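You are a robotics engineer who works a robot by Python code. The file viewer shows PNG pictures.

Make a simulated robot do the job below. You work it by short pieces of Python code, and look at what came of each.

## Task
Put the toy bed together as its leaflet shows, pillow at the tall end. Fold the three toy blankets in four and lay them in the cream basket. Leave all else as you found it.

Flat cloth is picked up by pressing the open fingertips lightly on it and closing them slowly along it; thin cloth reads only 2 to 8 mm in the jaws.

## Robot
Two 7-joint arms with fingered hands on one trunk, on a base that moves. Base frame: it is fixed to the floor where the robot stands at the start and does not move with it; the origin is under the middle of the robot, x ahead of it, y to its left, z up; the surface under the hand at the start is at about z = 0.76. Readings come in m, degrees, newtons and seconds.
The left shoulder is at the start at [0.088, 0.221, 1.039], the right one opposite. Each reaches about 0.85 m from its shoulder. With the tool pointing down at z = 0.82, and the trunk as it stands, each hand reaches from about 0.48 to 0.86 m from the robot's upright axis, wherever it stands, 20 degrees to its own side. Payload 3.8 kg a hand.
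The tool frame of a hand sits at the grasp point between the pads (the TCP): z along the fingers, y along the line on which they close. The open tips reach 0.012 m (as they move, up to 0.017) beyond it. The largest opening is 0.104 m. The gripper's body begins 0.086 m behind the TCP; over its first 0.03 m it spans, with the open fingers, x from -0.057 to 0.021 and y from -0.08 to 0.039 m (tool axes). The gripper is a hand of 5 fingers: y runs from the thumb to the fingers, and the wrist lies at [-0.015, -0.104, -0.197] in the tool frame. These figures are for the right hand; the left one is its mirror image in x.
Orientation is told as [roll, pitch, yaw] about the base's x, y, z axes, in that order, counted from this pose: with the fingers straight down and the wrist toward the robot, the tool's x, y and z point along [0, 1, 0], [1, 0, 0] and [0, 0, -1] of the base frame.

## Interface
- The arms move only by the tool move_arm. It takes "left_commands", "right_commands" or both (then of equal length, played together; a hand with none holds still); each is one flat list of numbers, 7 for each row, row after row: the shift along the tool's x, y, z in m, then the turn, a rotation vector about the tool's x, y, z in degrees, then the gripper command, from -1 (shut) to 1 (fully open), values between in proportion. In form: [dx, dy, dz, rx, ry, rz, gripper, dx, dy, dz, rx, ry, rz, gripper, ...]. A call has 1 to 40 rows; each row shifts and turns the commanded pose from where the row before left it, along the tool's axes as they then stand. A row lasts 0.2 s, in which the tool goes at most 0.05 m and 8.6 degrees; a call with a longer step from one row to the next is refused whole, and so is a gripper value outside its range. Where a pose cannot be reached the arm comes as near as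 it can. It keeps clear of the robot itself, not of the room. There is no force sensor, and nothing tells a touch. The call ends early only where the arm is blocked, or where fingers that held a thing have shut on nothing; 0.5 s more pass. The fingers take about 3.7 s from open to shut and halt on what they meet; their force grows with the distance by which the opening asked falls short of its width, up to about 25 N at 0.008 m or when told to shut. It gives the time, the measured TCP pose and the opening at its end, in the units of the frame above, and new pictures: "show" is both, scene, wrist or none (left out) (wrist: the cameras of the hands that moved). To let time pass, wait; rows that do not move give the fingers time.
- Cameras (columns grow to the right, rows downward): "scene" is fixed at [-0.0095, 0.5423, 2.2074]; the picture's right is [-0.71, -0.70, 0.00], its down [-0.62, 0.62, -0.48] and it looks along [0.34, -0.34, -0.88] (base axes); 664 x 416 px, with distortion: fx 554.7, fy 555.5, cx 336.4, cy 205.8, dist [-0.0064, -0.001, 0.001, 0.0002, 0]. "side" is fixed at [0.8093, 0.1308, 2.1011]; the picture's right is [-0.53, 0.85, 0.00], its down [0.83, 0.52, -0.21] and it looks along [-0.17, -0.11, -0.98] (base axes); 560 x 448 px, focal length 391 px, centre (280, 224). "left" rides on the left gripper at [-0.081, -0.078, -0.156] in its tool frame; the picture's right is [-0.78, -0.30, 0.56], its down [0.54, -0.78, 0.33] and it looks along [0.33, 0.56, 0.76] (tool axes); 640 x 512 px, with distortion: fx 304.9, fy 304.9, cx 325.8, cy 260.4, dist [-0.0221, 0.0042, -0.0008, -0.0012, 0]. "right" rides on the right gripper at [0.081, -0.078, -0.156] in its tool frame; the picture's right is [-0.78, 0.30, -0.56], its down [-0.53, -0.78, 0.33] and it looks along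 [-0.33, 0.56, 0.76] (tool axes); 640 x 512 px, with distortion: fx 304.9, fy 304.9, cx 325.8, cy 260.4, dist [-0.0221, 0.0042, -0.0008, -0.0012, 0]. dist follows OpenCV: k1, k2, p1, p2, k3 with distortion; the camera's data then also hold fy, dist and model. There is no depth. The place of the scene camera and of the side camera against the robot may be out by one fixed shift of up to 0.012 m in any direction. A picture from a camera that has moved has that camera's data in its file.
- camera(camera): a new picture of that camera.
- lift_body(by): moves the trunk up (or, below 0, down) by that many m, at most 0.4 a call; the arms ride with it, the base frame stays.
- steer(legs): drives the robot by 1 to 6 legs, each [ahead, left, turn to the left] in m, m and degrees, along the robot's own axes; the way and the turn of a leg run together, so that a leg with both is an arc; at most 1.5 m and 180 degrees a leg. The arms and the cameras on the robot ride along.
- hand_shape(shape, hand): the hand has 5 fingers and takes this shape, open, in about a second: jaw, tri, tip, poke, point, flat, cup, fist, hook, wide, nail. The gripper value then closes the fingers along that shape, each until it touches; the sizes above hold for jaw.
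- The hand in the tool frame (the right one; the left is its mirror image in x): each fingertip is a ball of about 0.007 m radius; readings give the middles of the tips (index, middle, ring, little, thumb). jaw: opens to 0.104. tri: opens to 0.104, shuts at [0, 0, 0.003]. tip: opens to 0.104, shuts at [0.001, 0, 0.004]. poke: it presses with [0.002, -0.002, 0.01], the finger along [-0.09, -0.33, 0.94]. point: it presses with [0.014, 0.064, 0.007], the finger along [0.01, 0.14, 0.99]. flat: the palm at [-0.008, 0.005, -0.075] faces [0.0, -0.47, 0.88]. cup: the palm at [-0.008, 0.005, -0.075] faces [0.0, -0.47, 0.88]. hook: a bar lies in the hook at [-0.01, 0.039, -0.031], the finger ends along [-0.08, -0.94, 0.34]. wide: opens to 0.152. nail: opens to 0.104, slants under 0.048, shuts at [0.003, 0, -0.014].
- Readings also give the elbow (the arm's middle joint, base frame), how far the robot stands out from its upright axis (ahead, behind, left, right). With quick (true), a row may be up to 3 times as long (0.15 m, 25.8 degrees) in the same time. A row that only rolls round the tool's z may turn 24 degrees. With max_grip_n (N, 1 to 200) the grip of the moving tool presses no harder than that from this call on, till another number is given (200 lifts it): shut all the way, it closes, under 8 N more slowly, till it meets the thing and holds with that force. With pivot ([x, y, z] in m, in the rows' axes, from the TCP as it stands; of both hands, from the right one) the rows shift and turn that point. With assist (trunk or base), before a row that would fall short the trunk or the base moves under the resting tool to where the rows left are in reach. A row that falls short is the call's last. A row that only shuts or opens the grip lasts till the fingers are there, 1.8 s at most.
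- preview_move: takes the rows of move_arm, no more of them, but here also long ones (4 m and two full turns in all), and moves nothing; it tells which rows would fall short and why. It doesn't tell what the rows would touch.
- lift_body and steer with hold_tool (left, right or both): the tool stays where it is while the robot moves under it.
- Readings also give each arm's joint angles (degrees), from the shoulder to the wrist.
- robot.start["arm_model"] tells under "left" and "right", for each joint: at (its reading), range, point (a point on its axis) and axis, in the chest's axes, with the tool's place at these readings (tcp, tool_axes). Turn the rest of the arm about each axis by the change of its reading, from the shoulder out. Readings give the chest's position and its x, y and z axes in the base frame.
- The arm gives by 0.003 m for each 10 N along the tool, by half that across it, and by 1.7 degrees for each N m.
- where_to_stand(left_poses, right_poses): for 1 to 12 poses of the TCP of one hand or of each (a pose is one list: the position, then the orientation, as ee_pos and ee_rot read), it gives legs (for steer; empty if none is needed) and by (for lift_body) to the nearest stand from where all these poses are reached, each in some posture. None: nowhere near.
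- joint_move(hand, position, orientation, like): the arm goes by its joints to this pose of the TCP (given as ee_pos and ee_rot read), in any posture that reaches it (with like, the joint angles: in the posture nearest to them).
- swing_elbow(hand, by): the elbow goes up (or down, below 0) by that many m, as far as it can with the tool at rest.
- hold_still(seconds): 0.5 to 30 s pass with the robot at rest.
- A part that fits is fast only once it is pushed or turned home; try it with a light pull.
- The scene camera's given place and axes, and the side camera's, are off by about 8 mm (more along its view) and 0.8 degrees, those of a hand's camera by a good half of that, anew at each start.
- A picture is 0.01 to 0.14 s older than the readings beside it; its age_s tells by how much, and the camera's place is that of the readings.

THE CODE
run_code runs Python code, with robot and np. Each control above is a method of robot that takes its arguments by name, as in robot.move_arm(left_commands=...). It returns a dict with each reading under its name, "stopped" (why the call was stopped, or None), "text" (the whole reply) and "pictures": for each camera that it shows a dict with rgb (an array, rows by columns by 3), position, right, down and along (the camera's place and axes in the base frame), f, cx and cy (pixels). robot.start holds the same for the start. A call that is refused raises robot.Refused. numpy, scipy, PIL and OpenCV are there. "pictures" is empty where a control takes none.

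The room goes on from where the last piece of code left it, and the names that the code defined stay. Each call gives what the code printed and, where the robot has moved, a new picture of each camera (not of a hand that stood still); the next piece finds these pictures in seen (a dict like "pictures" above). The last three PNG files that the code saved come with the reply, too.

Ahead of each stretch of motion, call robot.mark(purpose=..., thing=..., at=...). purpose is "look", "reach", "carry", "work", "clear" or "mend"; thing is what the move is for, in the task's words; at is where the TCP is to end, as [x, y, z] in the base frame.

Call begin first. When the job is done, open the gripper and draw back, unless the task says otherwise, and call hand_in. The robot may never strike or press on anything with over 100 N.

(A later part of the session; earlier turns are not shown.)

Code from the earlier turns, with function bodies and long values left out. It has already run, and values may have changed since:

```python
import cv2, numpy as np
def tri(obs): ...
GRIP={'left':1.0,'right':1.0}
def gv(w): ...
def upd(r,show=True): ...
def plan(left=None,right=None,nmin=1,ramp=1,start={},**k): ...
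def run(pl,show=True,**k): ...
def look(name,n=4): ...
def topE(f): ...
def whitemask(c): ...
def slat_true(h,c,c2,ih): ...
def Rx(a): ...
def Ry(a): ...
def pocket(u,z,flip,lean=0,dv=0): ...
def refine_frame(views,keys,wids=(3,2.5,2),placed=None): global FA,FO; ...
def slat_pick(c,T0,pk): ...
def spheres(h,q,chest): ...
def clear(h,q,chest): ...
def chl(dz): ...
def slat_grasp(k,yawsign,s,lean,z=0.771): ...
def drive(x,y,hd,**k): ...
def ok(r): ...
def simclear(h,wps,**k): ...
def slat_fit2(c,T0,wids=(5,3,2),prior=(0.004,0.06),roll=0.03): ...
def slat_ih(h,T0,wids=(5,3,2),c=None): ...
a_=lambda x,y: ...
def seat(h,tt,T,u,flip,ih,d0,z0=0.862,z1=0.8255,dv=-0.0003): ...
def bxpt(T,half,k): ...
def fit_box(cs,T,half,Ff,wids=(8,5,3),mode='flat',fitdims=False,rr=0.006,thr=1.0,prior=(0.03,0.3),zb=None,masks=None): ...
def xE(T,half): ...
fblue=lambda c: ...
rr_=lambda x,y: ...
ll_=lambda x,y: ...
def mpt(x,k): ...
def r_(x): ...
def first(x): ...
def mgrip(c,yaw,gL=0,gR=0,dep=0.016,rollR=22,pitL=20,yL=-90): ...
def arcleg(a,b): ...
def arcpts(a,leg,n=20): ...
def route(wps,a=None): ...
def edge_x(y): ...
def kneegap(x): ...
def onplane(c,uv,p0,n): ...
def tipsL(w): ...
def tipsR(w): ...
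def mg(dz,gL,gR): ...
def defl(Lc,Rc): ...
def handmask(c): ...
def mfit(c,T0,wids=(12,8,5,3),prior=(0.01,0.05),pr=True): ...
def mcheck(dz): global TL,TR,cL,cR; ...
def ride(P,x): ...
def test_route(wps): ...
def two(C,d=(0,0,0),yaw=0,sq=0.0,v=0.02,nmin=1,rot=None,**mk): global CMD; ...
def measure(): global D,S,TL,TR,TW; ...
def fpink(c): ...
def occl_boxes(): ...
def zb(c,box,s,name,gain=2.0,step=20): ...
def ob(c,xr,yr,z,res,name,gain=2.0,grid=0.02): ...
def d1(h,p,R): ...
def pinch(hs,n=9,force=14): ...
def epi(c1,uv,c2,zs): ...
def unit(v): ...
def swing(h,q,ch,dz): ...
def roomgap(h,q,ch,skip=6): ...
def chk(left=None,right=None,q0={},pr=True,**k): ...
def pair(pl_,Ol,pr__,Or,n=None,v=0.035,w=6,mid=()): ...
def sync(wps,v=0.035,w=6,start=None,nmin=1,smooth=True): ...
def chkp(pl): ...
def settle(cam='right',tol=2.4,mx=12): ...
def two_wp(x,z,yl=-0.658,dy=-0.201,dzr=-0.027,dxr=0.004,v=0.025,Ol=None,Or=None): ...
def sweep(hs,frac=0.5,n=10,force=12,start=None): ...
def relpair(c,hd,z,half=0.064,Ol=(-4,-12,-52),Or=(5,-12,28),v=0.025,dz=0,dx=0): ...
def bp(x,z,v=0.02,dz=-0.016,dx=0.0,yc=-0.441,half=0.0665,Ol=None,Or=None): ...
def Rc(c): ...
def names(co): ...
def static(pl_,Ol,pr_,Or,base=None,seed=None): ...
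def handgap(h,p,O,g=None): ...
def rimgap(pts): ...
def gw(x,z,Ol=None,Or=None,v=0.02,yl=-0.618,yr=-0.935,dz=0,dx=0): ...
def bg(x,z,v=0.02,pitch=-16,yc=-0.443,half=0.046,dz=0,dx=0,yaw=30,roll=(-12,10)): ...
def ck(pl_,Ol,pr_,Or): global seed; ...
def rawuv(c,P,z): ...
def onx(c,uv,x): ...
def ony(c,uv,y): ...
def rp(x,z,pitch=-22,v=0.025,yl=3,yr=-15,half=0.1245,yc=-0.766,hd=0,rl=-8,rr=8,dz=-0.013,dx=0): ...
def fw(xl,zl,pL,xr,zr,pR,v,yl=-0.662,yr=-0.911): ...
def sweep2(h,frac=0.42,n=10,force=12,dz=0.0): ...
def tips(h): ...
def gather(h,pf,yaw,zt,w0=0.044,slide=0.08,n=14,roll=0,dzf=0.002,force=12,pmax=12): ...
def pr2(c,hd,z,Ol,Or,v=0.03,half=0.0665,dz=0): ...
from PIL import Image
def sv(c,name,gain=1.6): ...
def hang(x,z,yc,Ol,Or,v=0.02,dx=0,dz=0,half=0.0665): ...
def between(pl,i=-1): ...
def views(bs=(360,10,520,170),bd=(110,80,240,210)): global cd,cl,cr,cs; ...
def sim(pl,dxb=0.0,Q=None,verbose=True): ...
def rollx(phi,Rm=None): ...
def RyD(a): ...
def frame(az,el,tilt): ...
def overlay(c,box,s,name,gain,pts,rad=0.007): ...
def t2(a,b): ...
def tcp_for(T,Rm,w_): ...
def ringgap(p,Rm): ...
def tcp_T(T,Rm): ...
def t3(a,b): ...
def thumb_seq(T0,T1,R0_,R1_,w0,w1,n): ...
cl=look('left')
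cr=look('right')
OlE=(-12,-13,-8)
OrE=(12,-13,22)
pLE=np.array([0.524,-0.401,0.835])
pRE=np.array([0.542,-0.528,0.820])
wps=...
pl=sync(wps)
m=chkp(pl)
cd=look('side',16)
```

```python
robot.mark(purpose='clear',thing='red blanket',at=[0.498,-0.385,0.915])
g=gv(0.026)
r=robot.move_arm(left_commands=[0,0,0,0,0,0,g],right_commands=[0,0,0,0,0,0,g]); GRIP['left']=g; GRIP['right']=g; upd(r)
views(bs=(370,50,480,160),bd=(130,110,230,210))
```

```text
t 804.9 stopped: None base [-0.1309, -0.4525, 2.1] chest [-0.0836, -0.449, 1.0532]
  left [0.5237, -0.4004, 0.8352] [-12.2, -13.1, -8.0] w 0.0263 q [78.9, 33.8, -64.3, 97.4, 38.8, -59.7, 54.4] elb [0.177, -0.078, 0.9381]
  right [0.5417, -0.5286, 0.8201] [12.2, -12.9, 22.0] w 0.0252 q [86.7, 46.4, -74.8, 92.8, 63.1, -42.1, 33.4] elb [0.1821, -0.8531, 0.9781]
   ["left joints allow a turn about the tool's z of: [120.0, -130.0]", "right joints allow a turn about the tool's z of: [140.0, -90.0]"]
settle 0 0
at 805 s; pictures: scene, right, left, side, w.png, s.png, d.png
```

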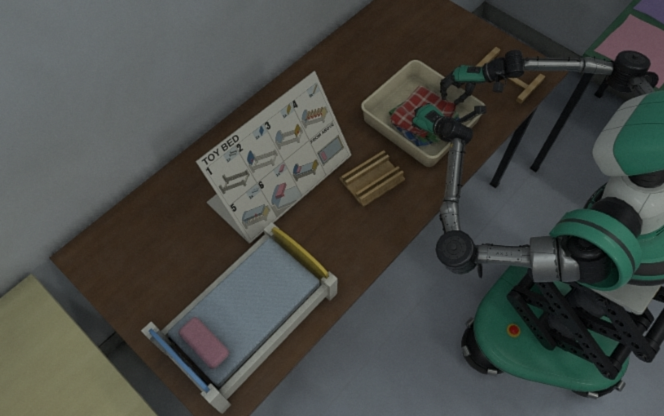

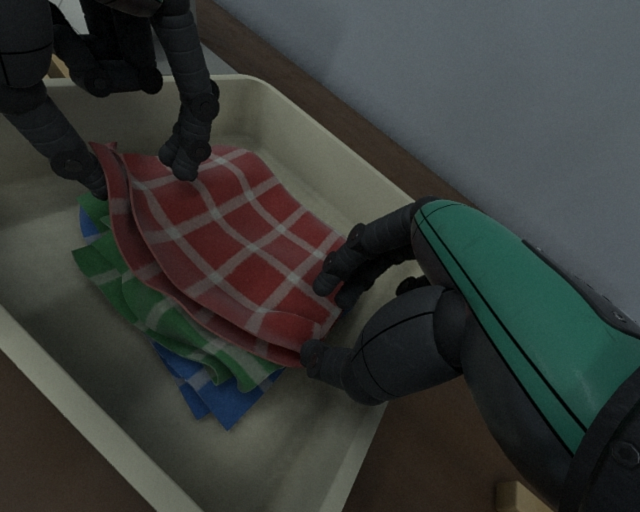

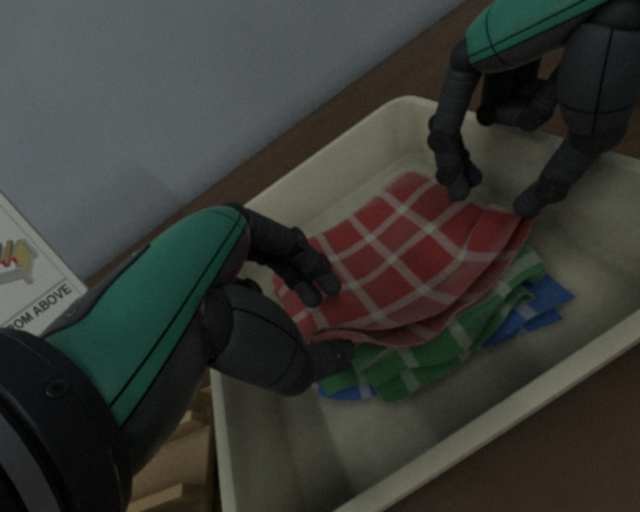

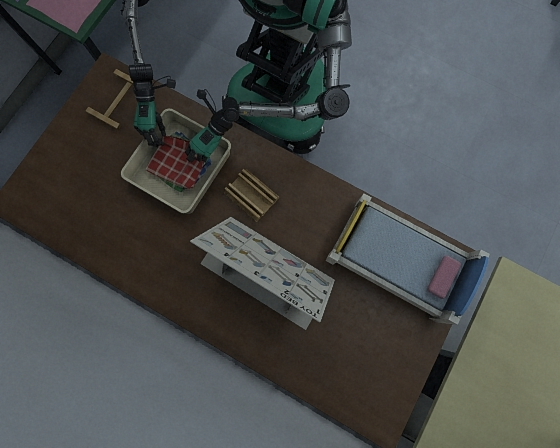

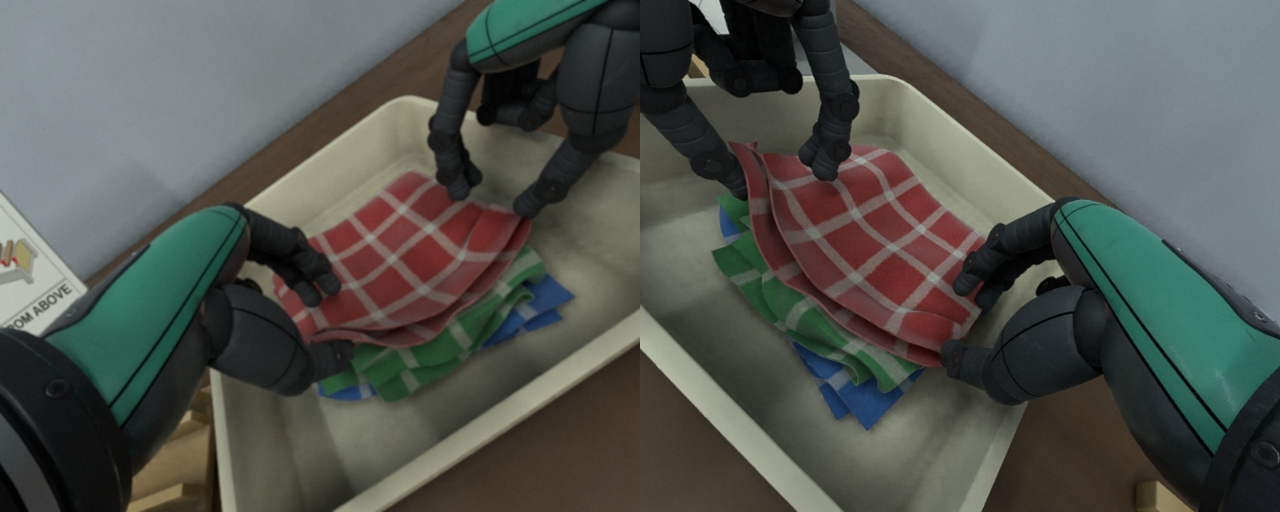

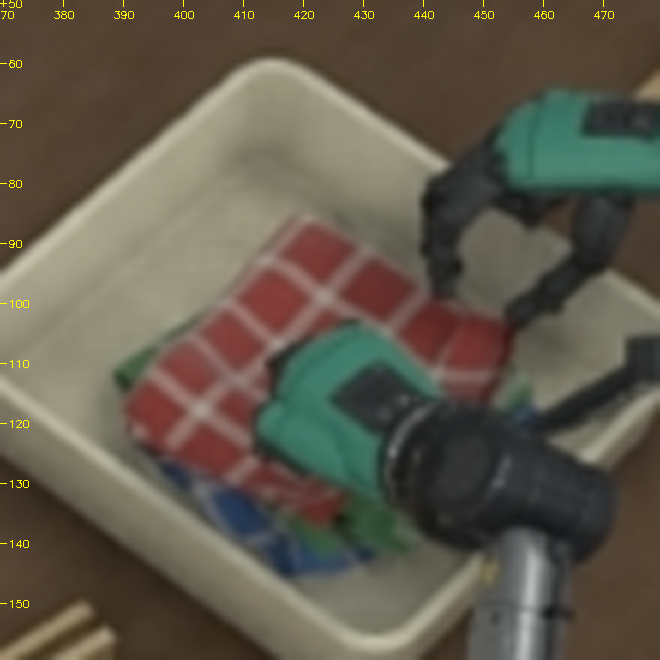

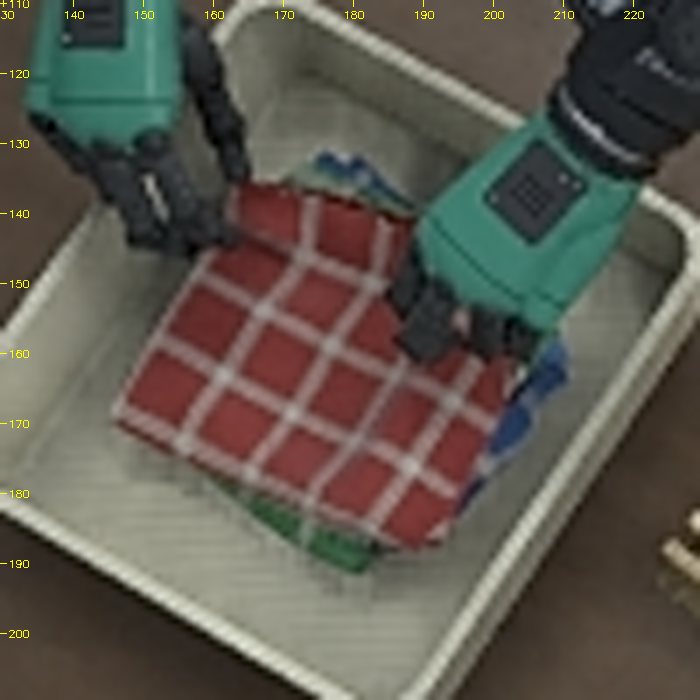

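```python
wps=[((0.507,-0.398,0.842),OlE,(0.526,-0.531,0.829),OrE,0.015),
     ((0.494,-0.392,0.870),OlE,(0.514,-0.536,0.862),OrE,0.025),
     ((0.488,-0.375,0.925),OlE,(0.500,-0.545,0.925),OrE,0.04)]
pl=sync(wps); m=chkp(pl)
print(min(rimgap(handgap(h,p,O)) for h in pl for p,O,g in pl[h]))
robot.mark(purpose='clear',thing='red blanket',at=[0.488,-0.375,0.925])
if m[0]>0.02 and m[1]>0.02 and m[2]>0.02:
    run(pl); views(bs=(370,50,480,160),bd=(130,110,230,210))
```

```text
6 rows; gaps L,R,between, -err [ 0.09   0.076  0.05  -0.   ] {'left': ([86.0, 40.0, -59.0, 108.0, 48.0, -70.0, 54.0], [0.17, -0.05, 0.98]), 'right': ([94.0, 54.0, -69.0, 105.0, 70.0, -54.0, 35.0], [0.16, -0.88, 1.01])}
hand distance [0.1303 0.1704 0.1704]
0.018881940215242025
t 806.8 stopped: None base [-0.1309, -0.4525, 2.1] chest [-0.0839, -0.4491, 1.0539]
  left [0.4887, -0.3757, 0.9245] [-11.9, -12.9, -8.1] w 0.0263 q [84.1, 39.4, -57.7, 107.4, 47.8, -70.7, 52.9] elb [0.1711, -0.0519, 0.9701]
  right [0.4999, -0.5452, 0.925] [12.1, -12.9, 22.1] w 0.0252 q [94.4, 54.0, -69.5, 104.5, 70.5, -53.9, 35.3] elb [0.1621, -0.882, 1.0169]
   ["left joints allow a turn about the tool's z of: [150.0, -150.0]", "right joints allow a turn about the tool's z of: [170.0, -130.0]"]
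settle 0 0
at 807 s; pictures: scene, right, left, side, w.png, s.png, d.png
```

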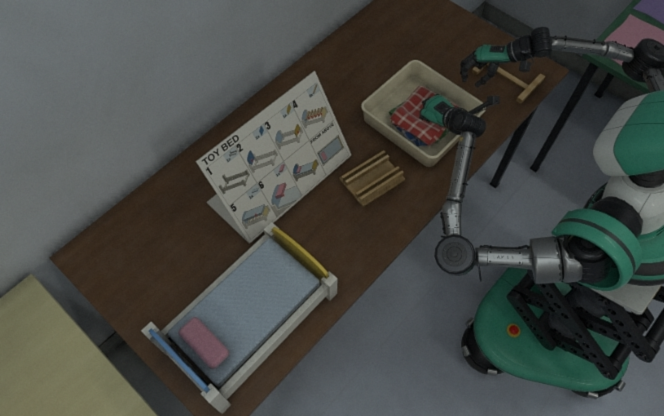

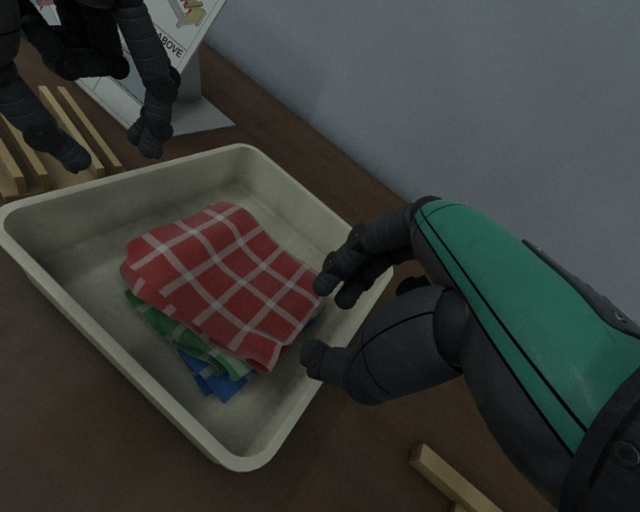

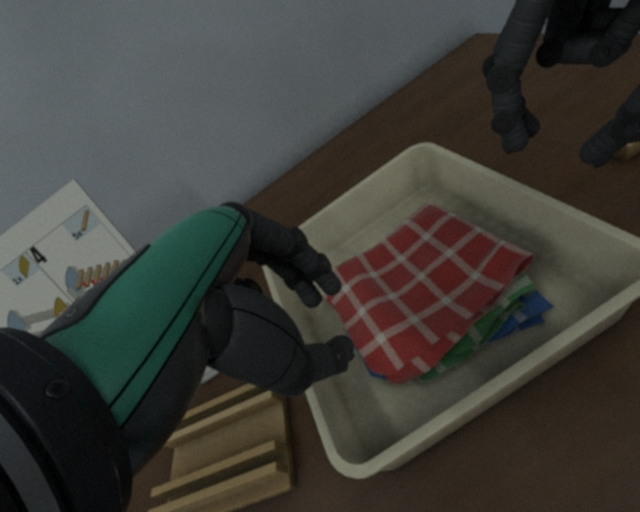

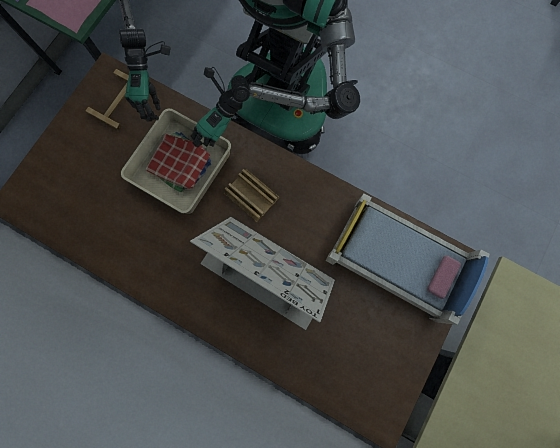

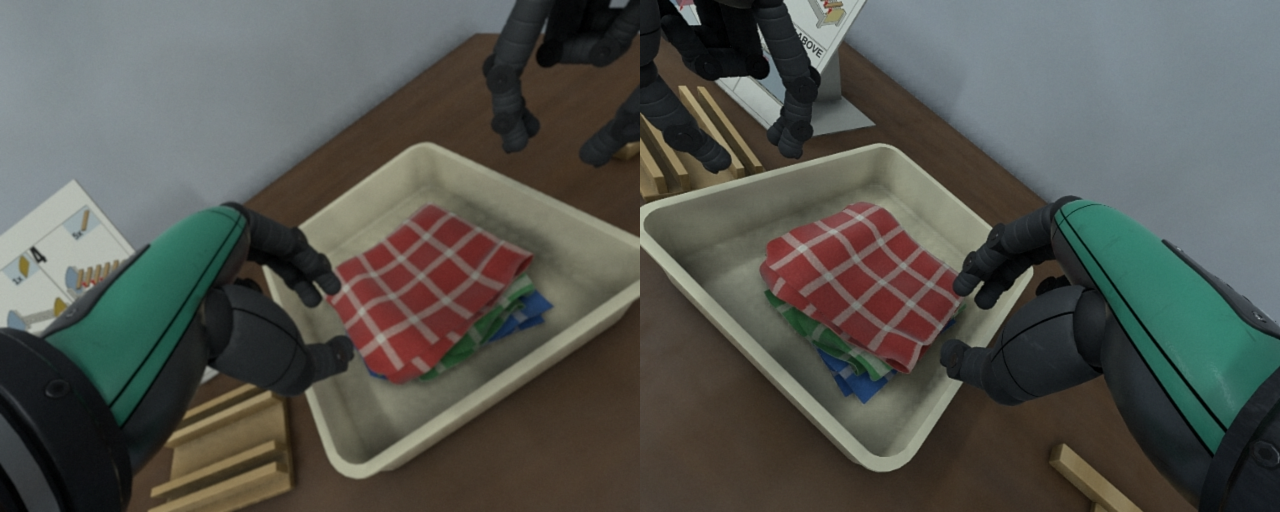

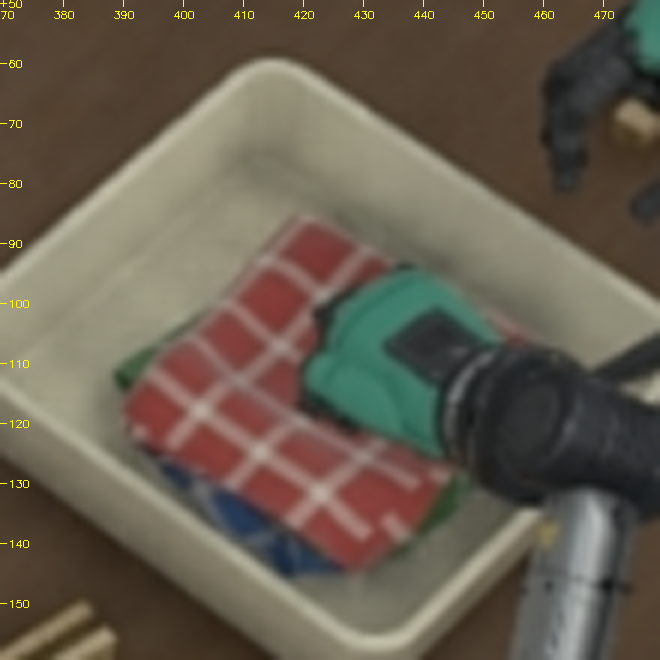

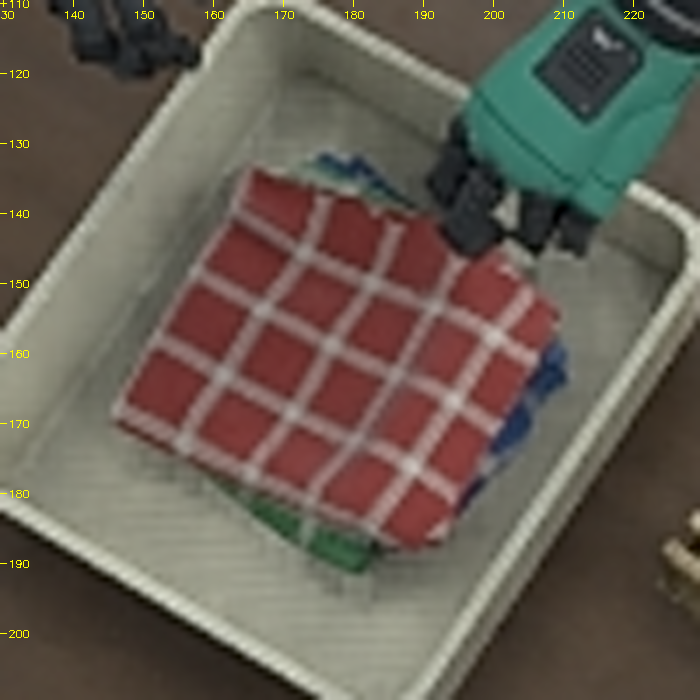

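```python
zb(cl,(310,180,570,410),4,'l.png',1.9,step=20); zb(cr,(100,180,340,420),4,'r.png',1.9,step=20)
cd=look('side',16); ob(cd,(0.42,0.74),(-0.60,-0.29),0.812,0.0004,'d.png',1.7)
```

```text
at 807 s; pictures: l.png, r.png, d.png
```

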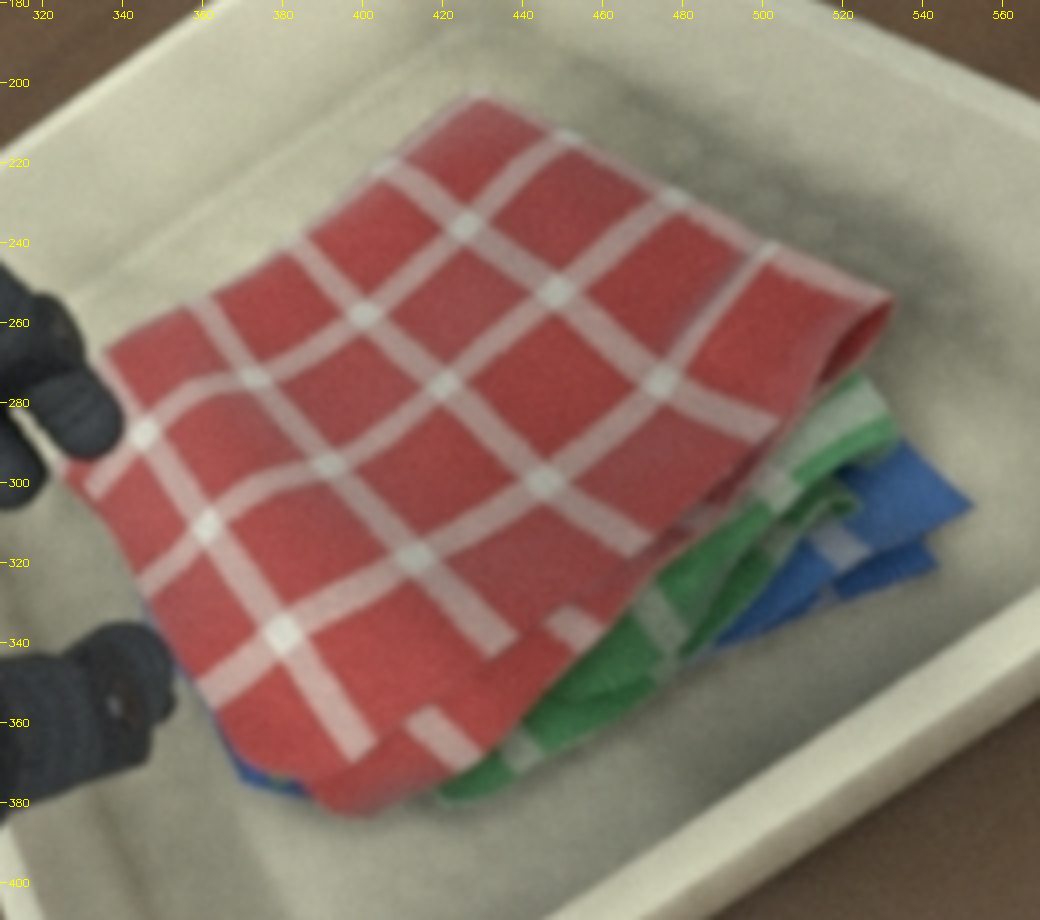

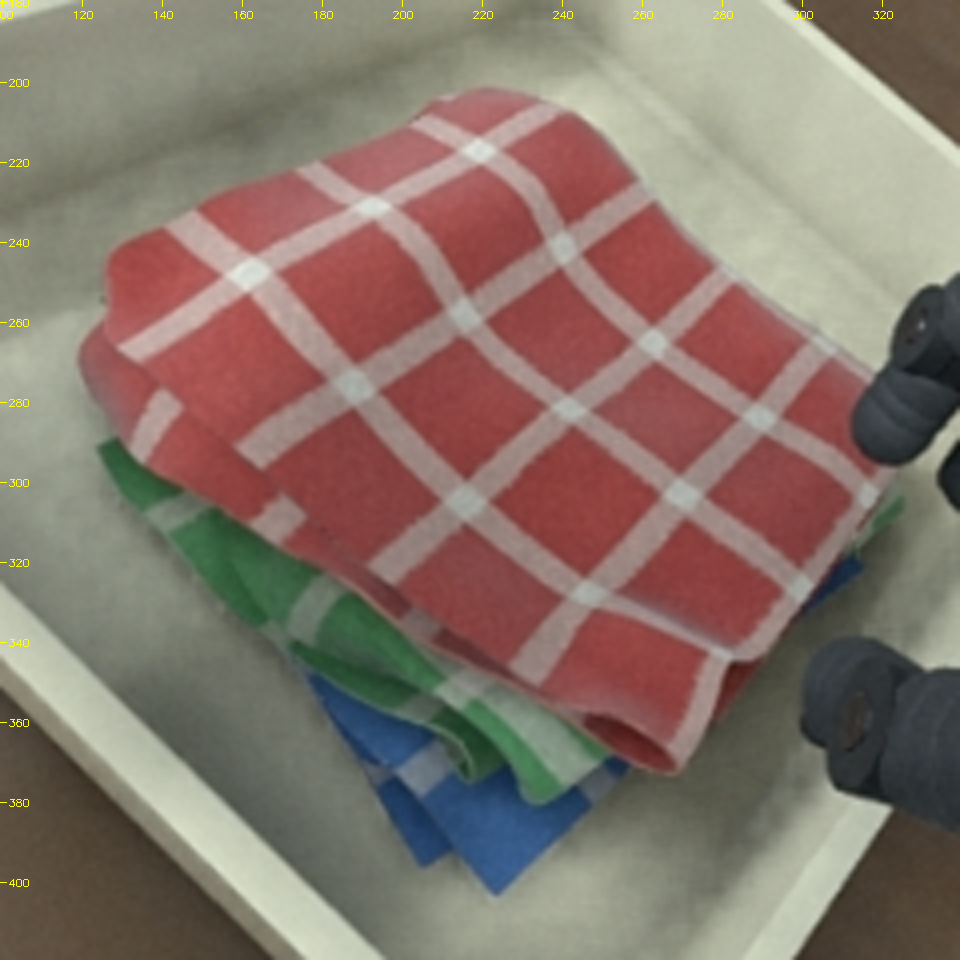

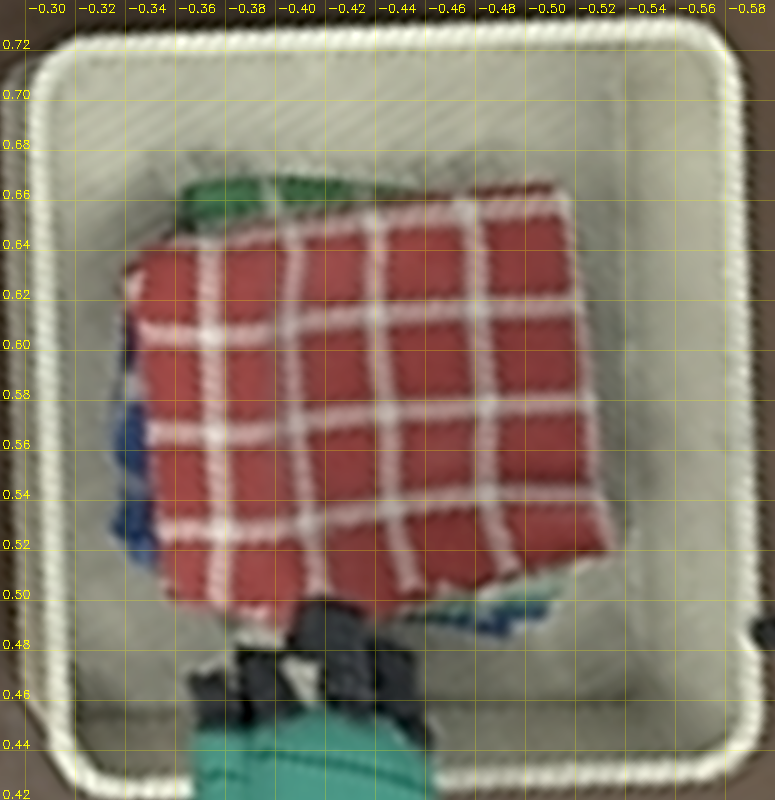

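```python
pl=plan(left=[((0.455,-0.27,1.02),(-12,-20,-8),1.0)],right=[((0.455,-0.63,1.02),(12,-20,15),1.0)],nmin=8)
m=chkp(pl)
print([round(s[2],2) for s in pl['left']])
robot.mark(purpose='clear',thing='basket',at=[0.455,-0.27,1.02])
if m[0]>0.02 and m[1]>0.02 and m[2]>0.02 and m[3]>-0.003:
    run(pl); views(bs=(330,30,560,220),bd=(70,50,290,230))
```

```text
8 rows; gaps L,R,between, -err [ 0.181  0.182  0.089 -0.   ] {'left': ([87.0, 60.0, -48.0, 117.0, 63.0, -67.0, 45.0], [0.1, 0.02, 1.01]), 'right': ([98.0, 72.0, -61.0, 117.0, 76.0, -57.0, 38.0], [0.09, -0.93, 1.04])}
hand distance [0.1699 0.36   0.36  ]
[1.0, 1.0, 1.0, 1.0, 1.0, 1.0, 1.0, 1.0, 1.0]
t 808.8 stopped: None base [-0.1309, -0.4525, 2.1] chest [-0.0838, -0.449, 1.0539]
  left [0.4544, -0.2699, 1.02] [-12.0, -19.9, -7.9] w 0.0979 q [85.5, 59.0, -45.6, 117.1, 62.7, -68.4, 44.8] elb [0.103, 0.0192, 1.005]
  right [0.4554, -0.6293, 1.0203] [11.7, -19.9, 15.1] w 0.1037 q [97.9, 71.8, -60.3, 117.4, 75.8, -57.2, 38.1] elb [0.088, -0.9339, 1.0429]
   ["left joints allow a turn about the tool's z of: [190.0, -140.0]", "right joints allow a turn about the tool's z of: [150.0, -190.0]"]
settle 1 0
at 809 s; pictures: scene, right, left, side, w.png, s.png, d.png
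```

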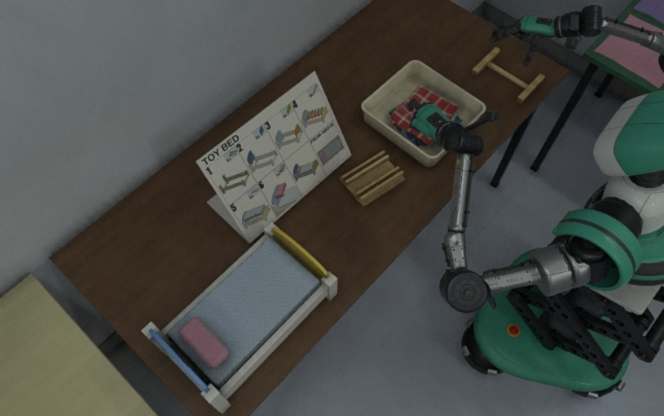

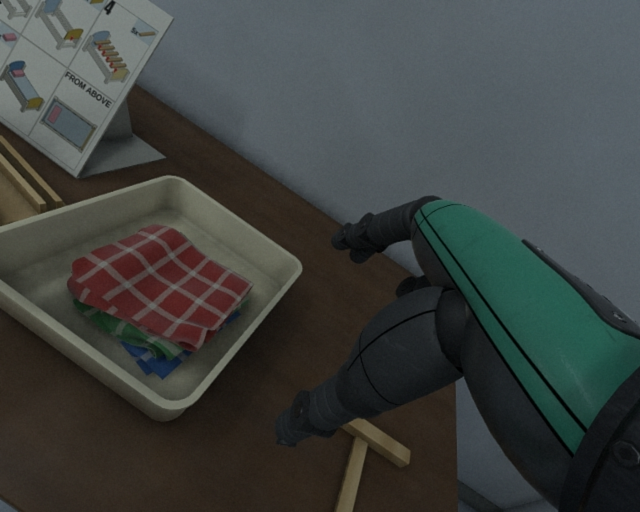

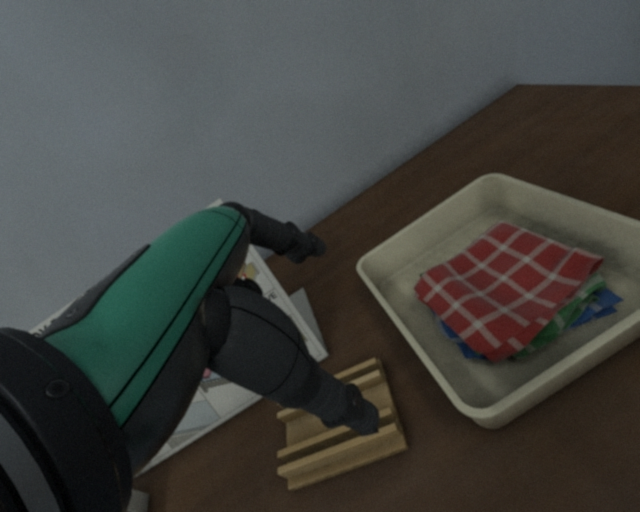

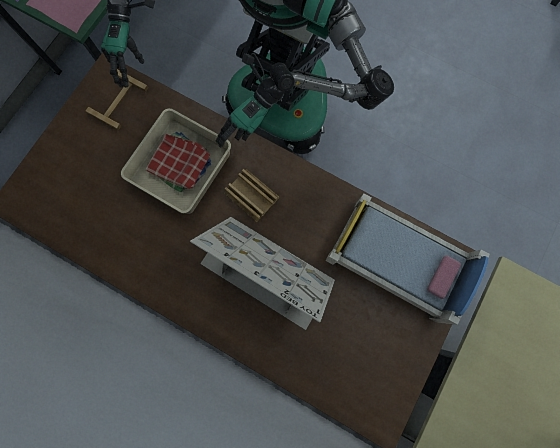

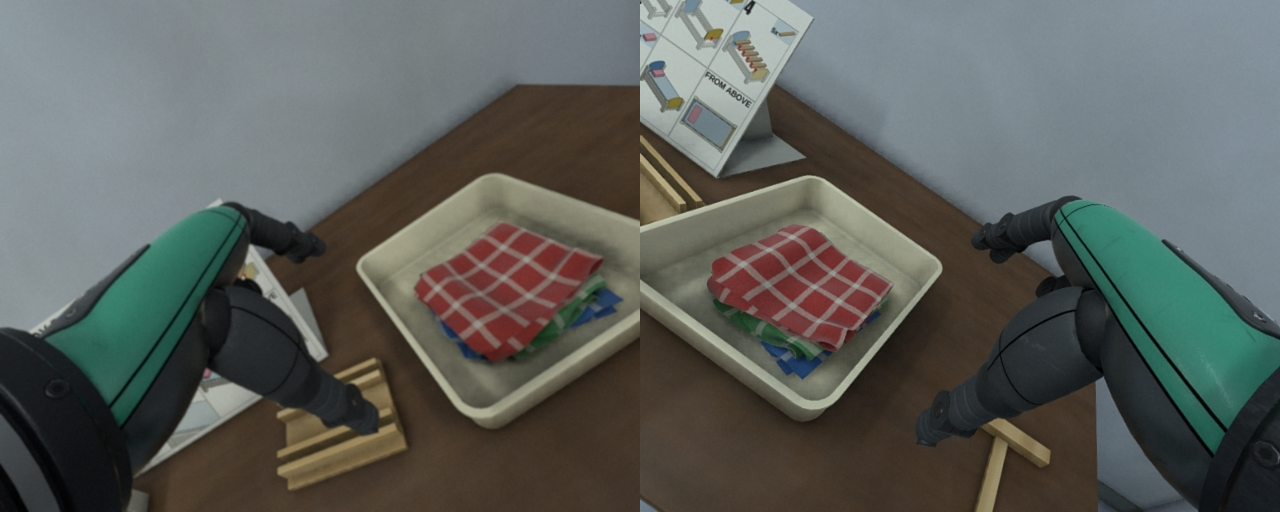

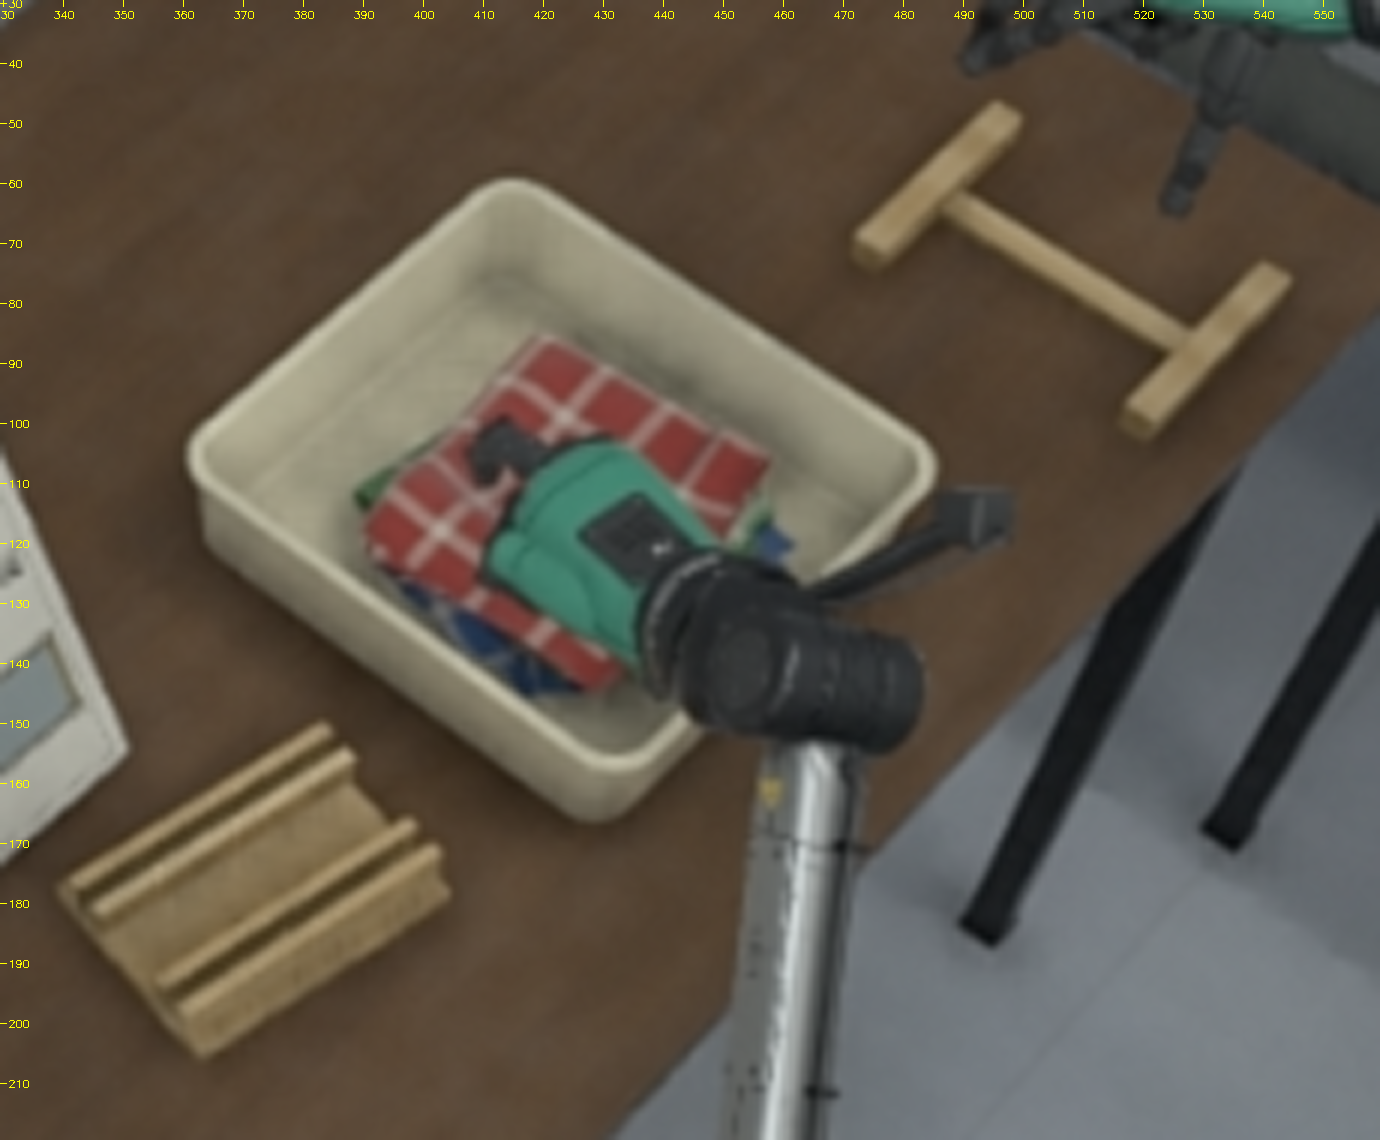

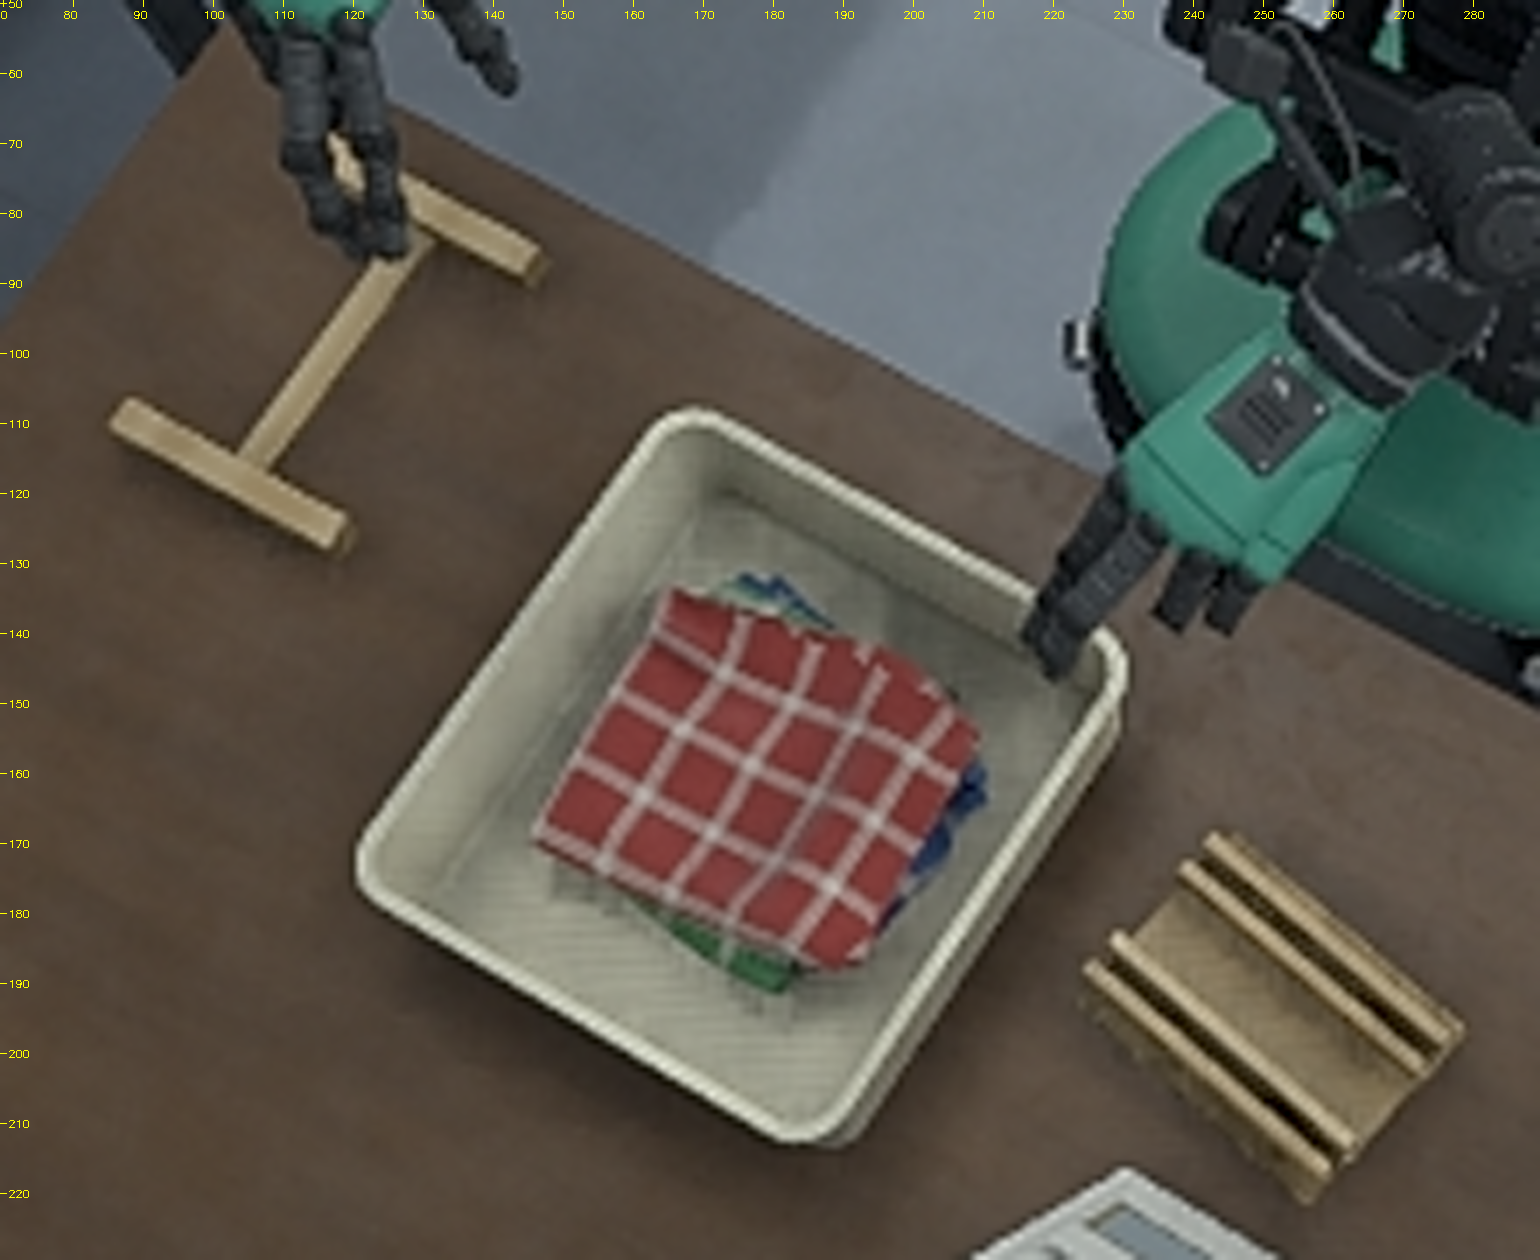

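```python
S0=robot.start['pictures']; print(S0.keys())
def br(a,g=1.5): return np.clip(a.astype(np.float32)*g,0,255).astype(np.uint8)
cs=look('scene',12); cd=look('side',12)
im=np.vstack([br(S0['scene']['rgb']),br(cs['rgb'])]); Image.fromarray(im).resize((996,1248),Image.LANCZOS).save('s.png')
if 'side' in S0:
    im=np.hstack([br(S0['side']['rgb']),br(cd['rgb'])]); Image.fromarray(im).resize((1680,672),Image.LANCZOS).save('d.png')
zb(cs,(130,200,350,416),5,'b.png',1.5,step=20)
```

```text
dict_keys(['scene', 'right', 'left', 'side'])
at 809 s; pictures: s.png, d.png, b.png
```

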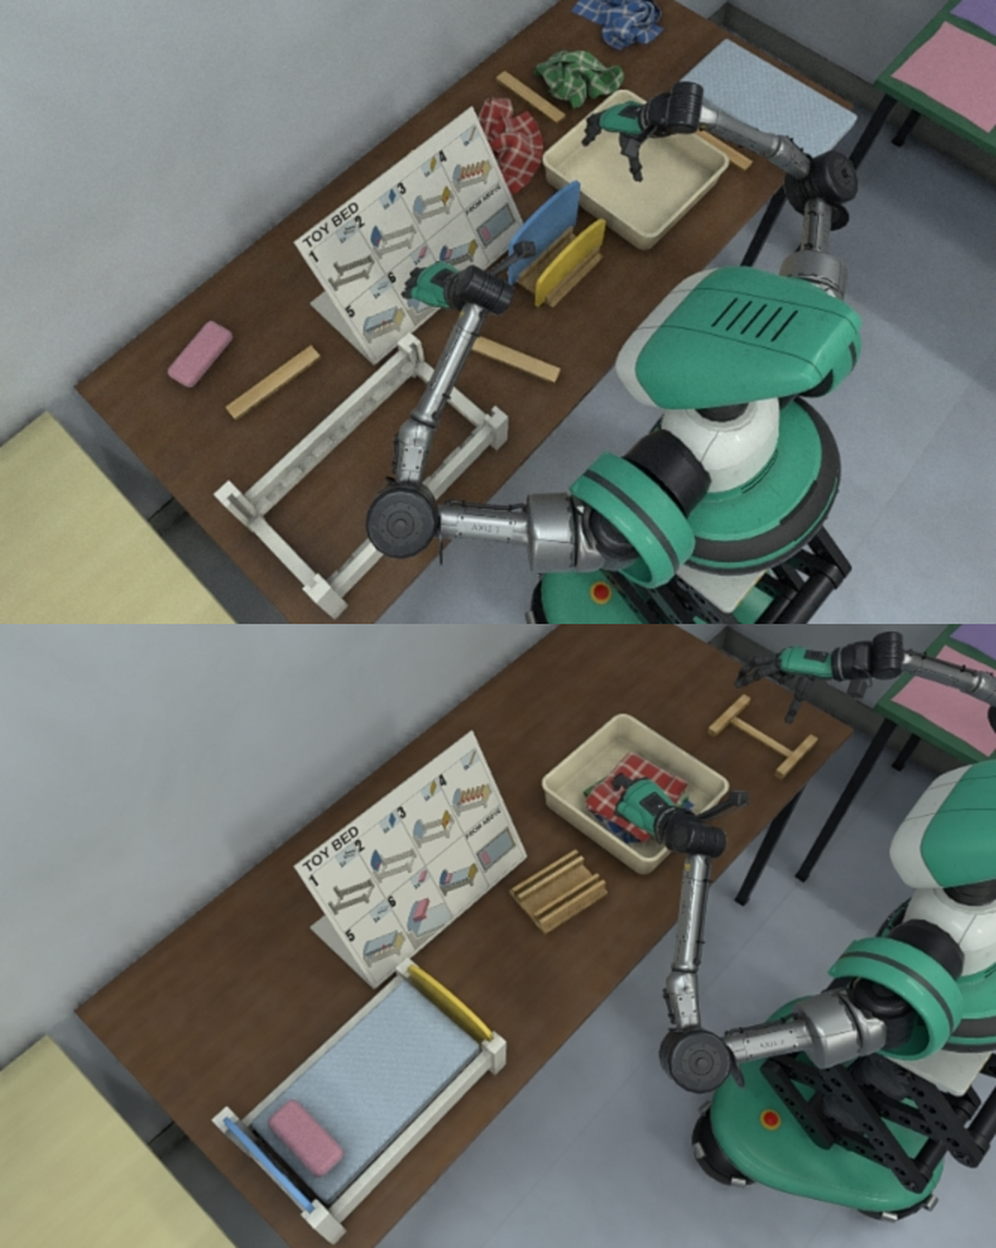

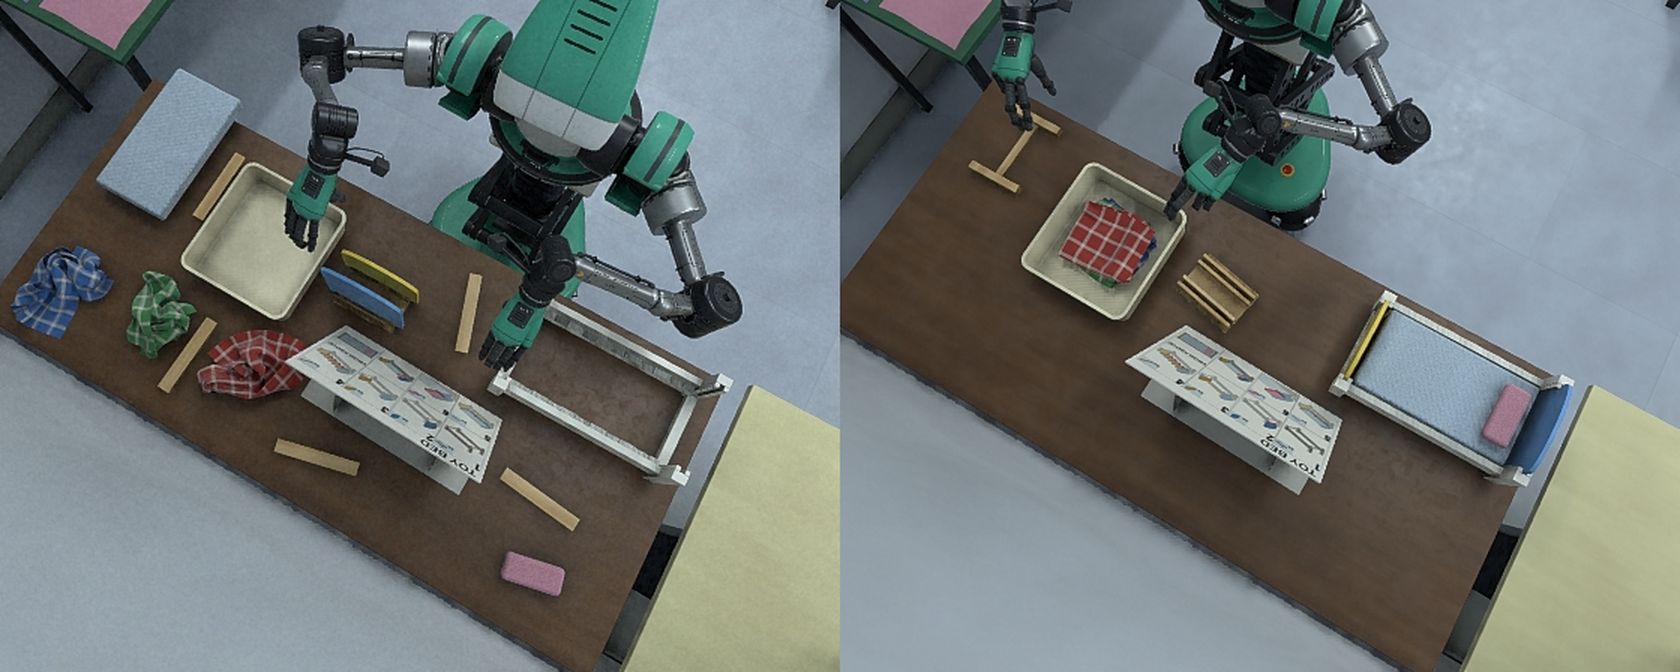

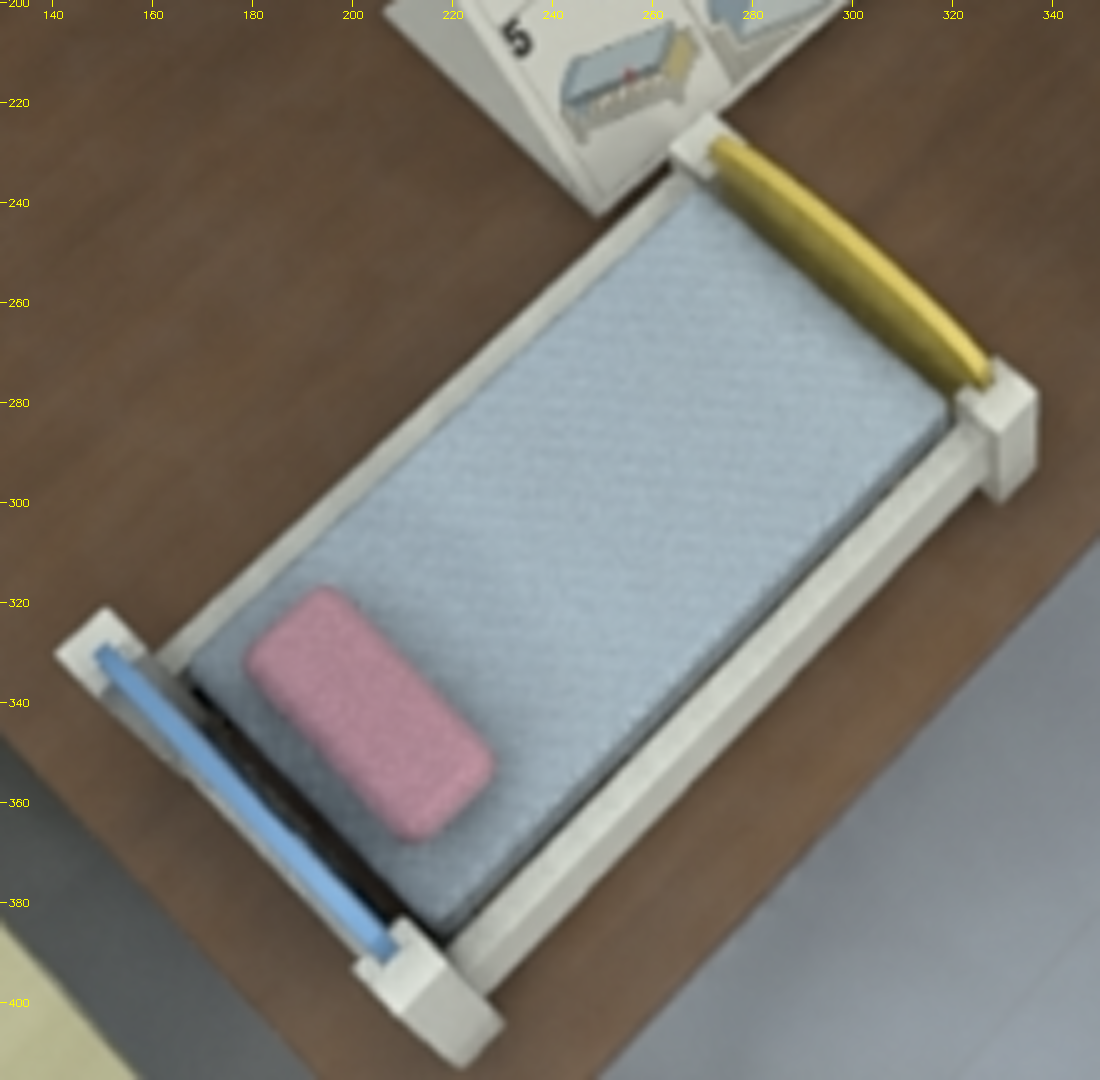

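Request:
hand_in()

```text
Handed in.
```

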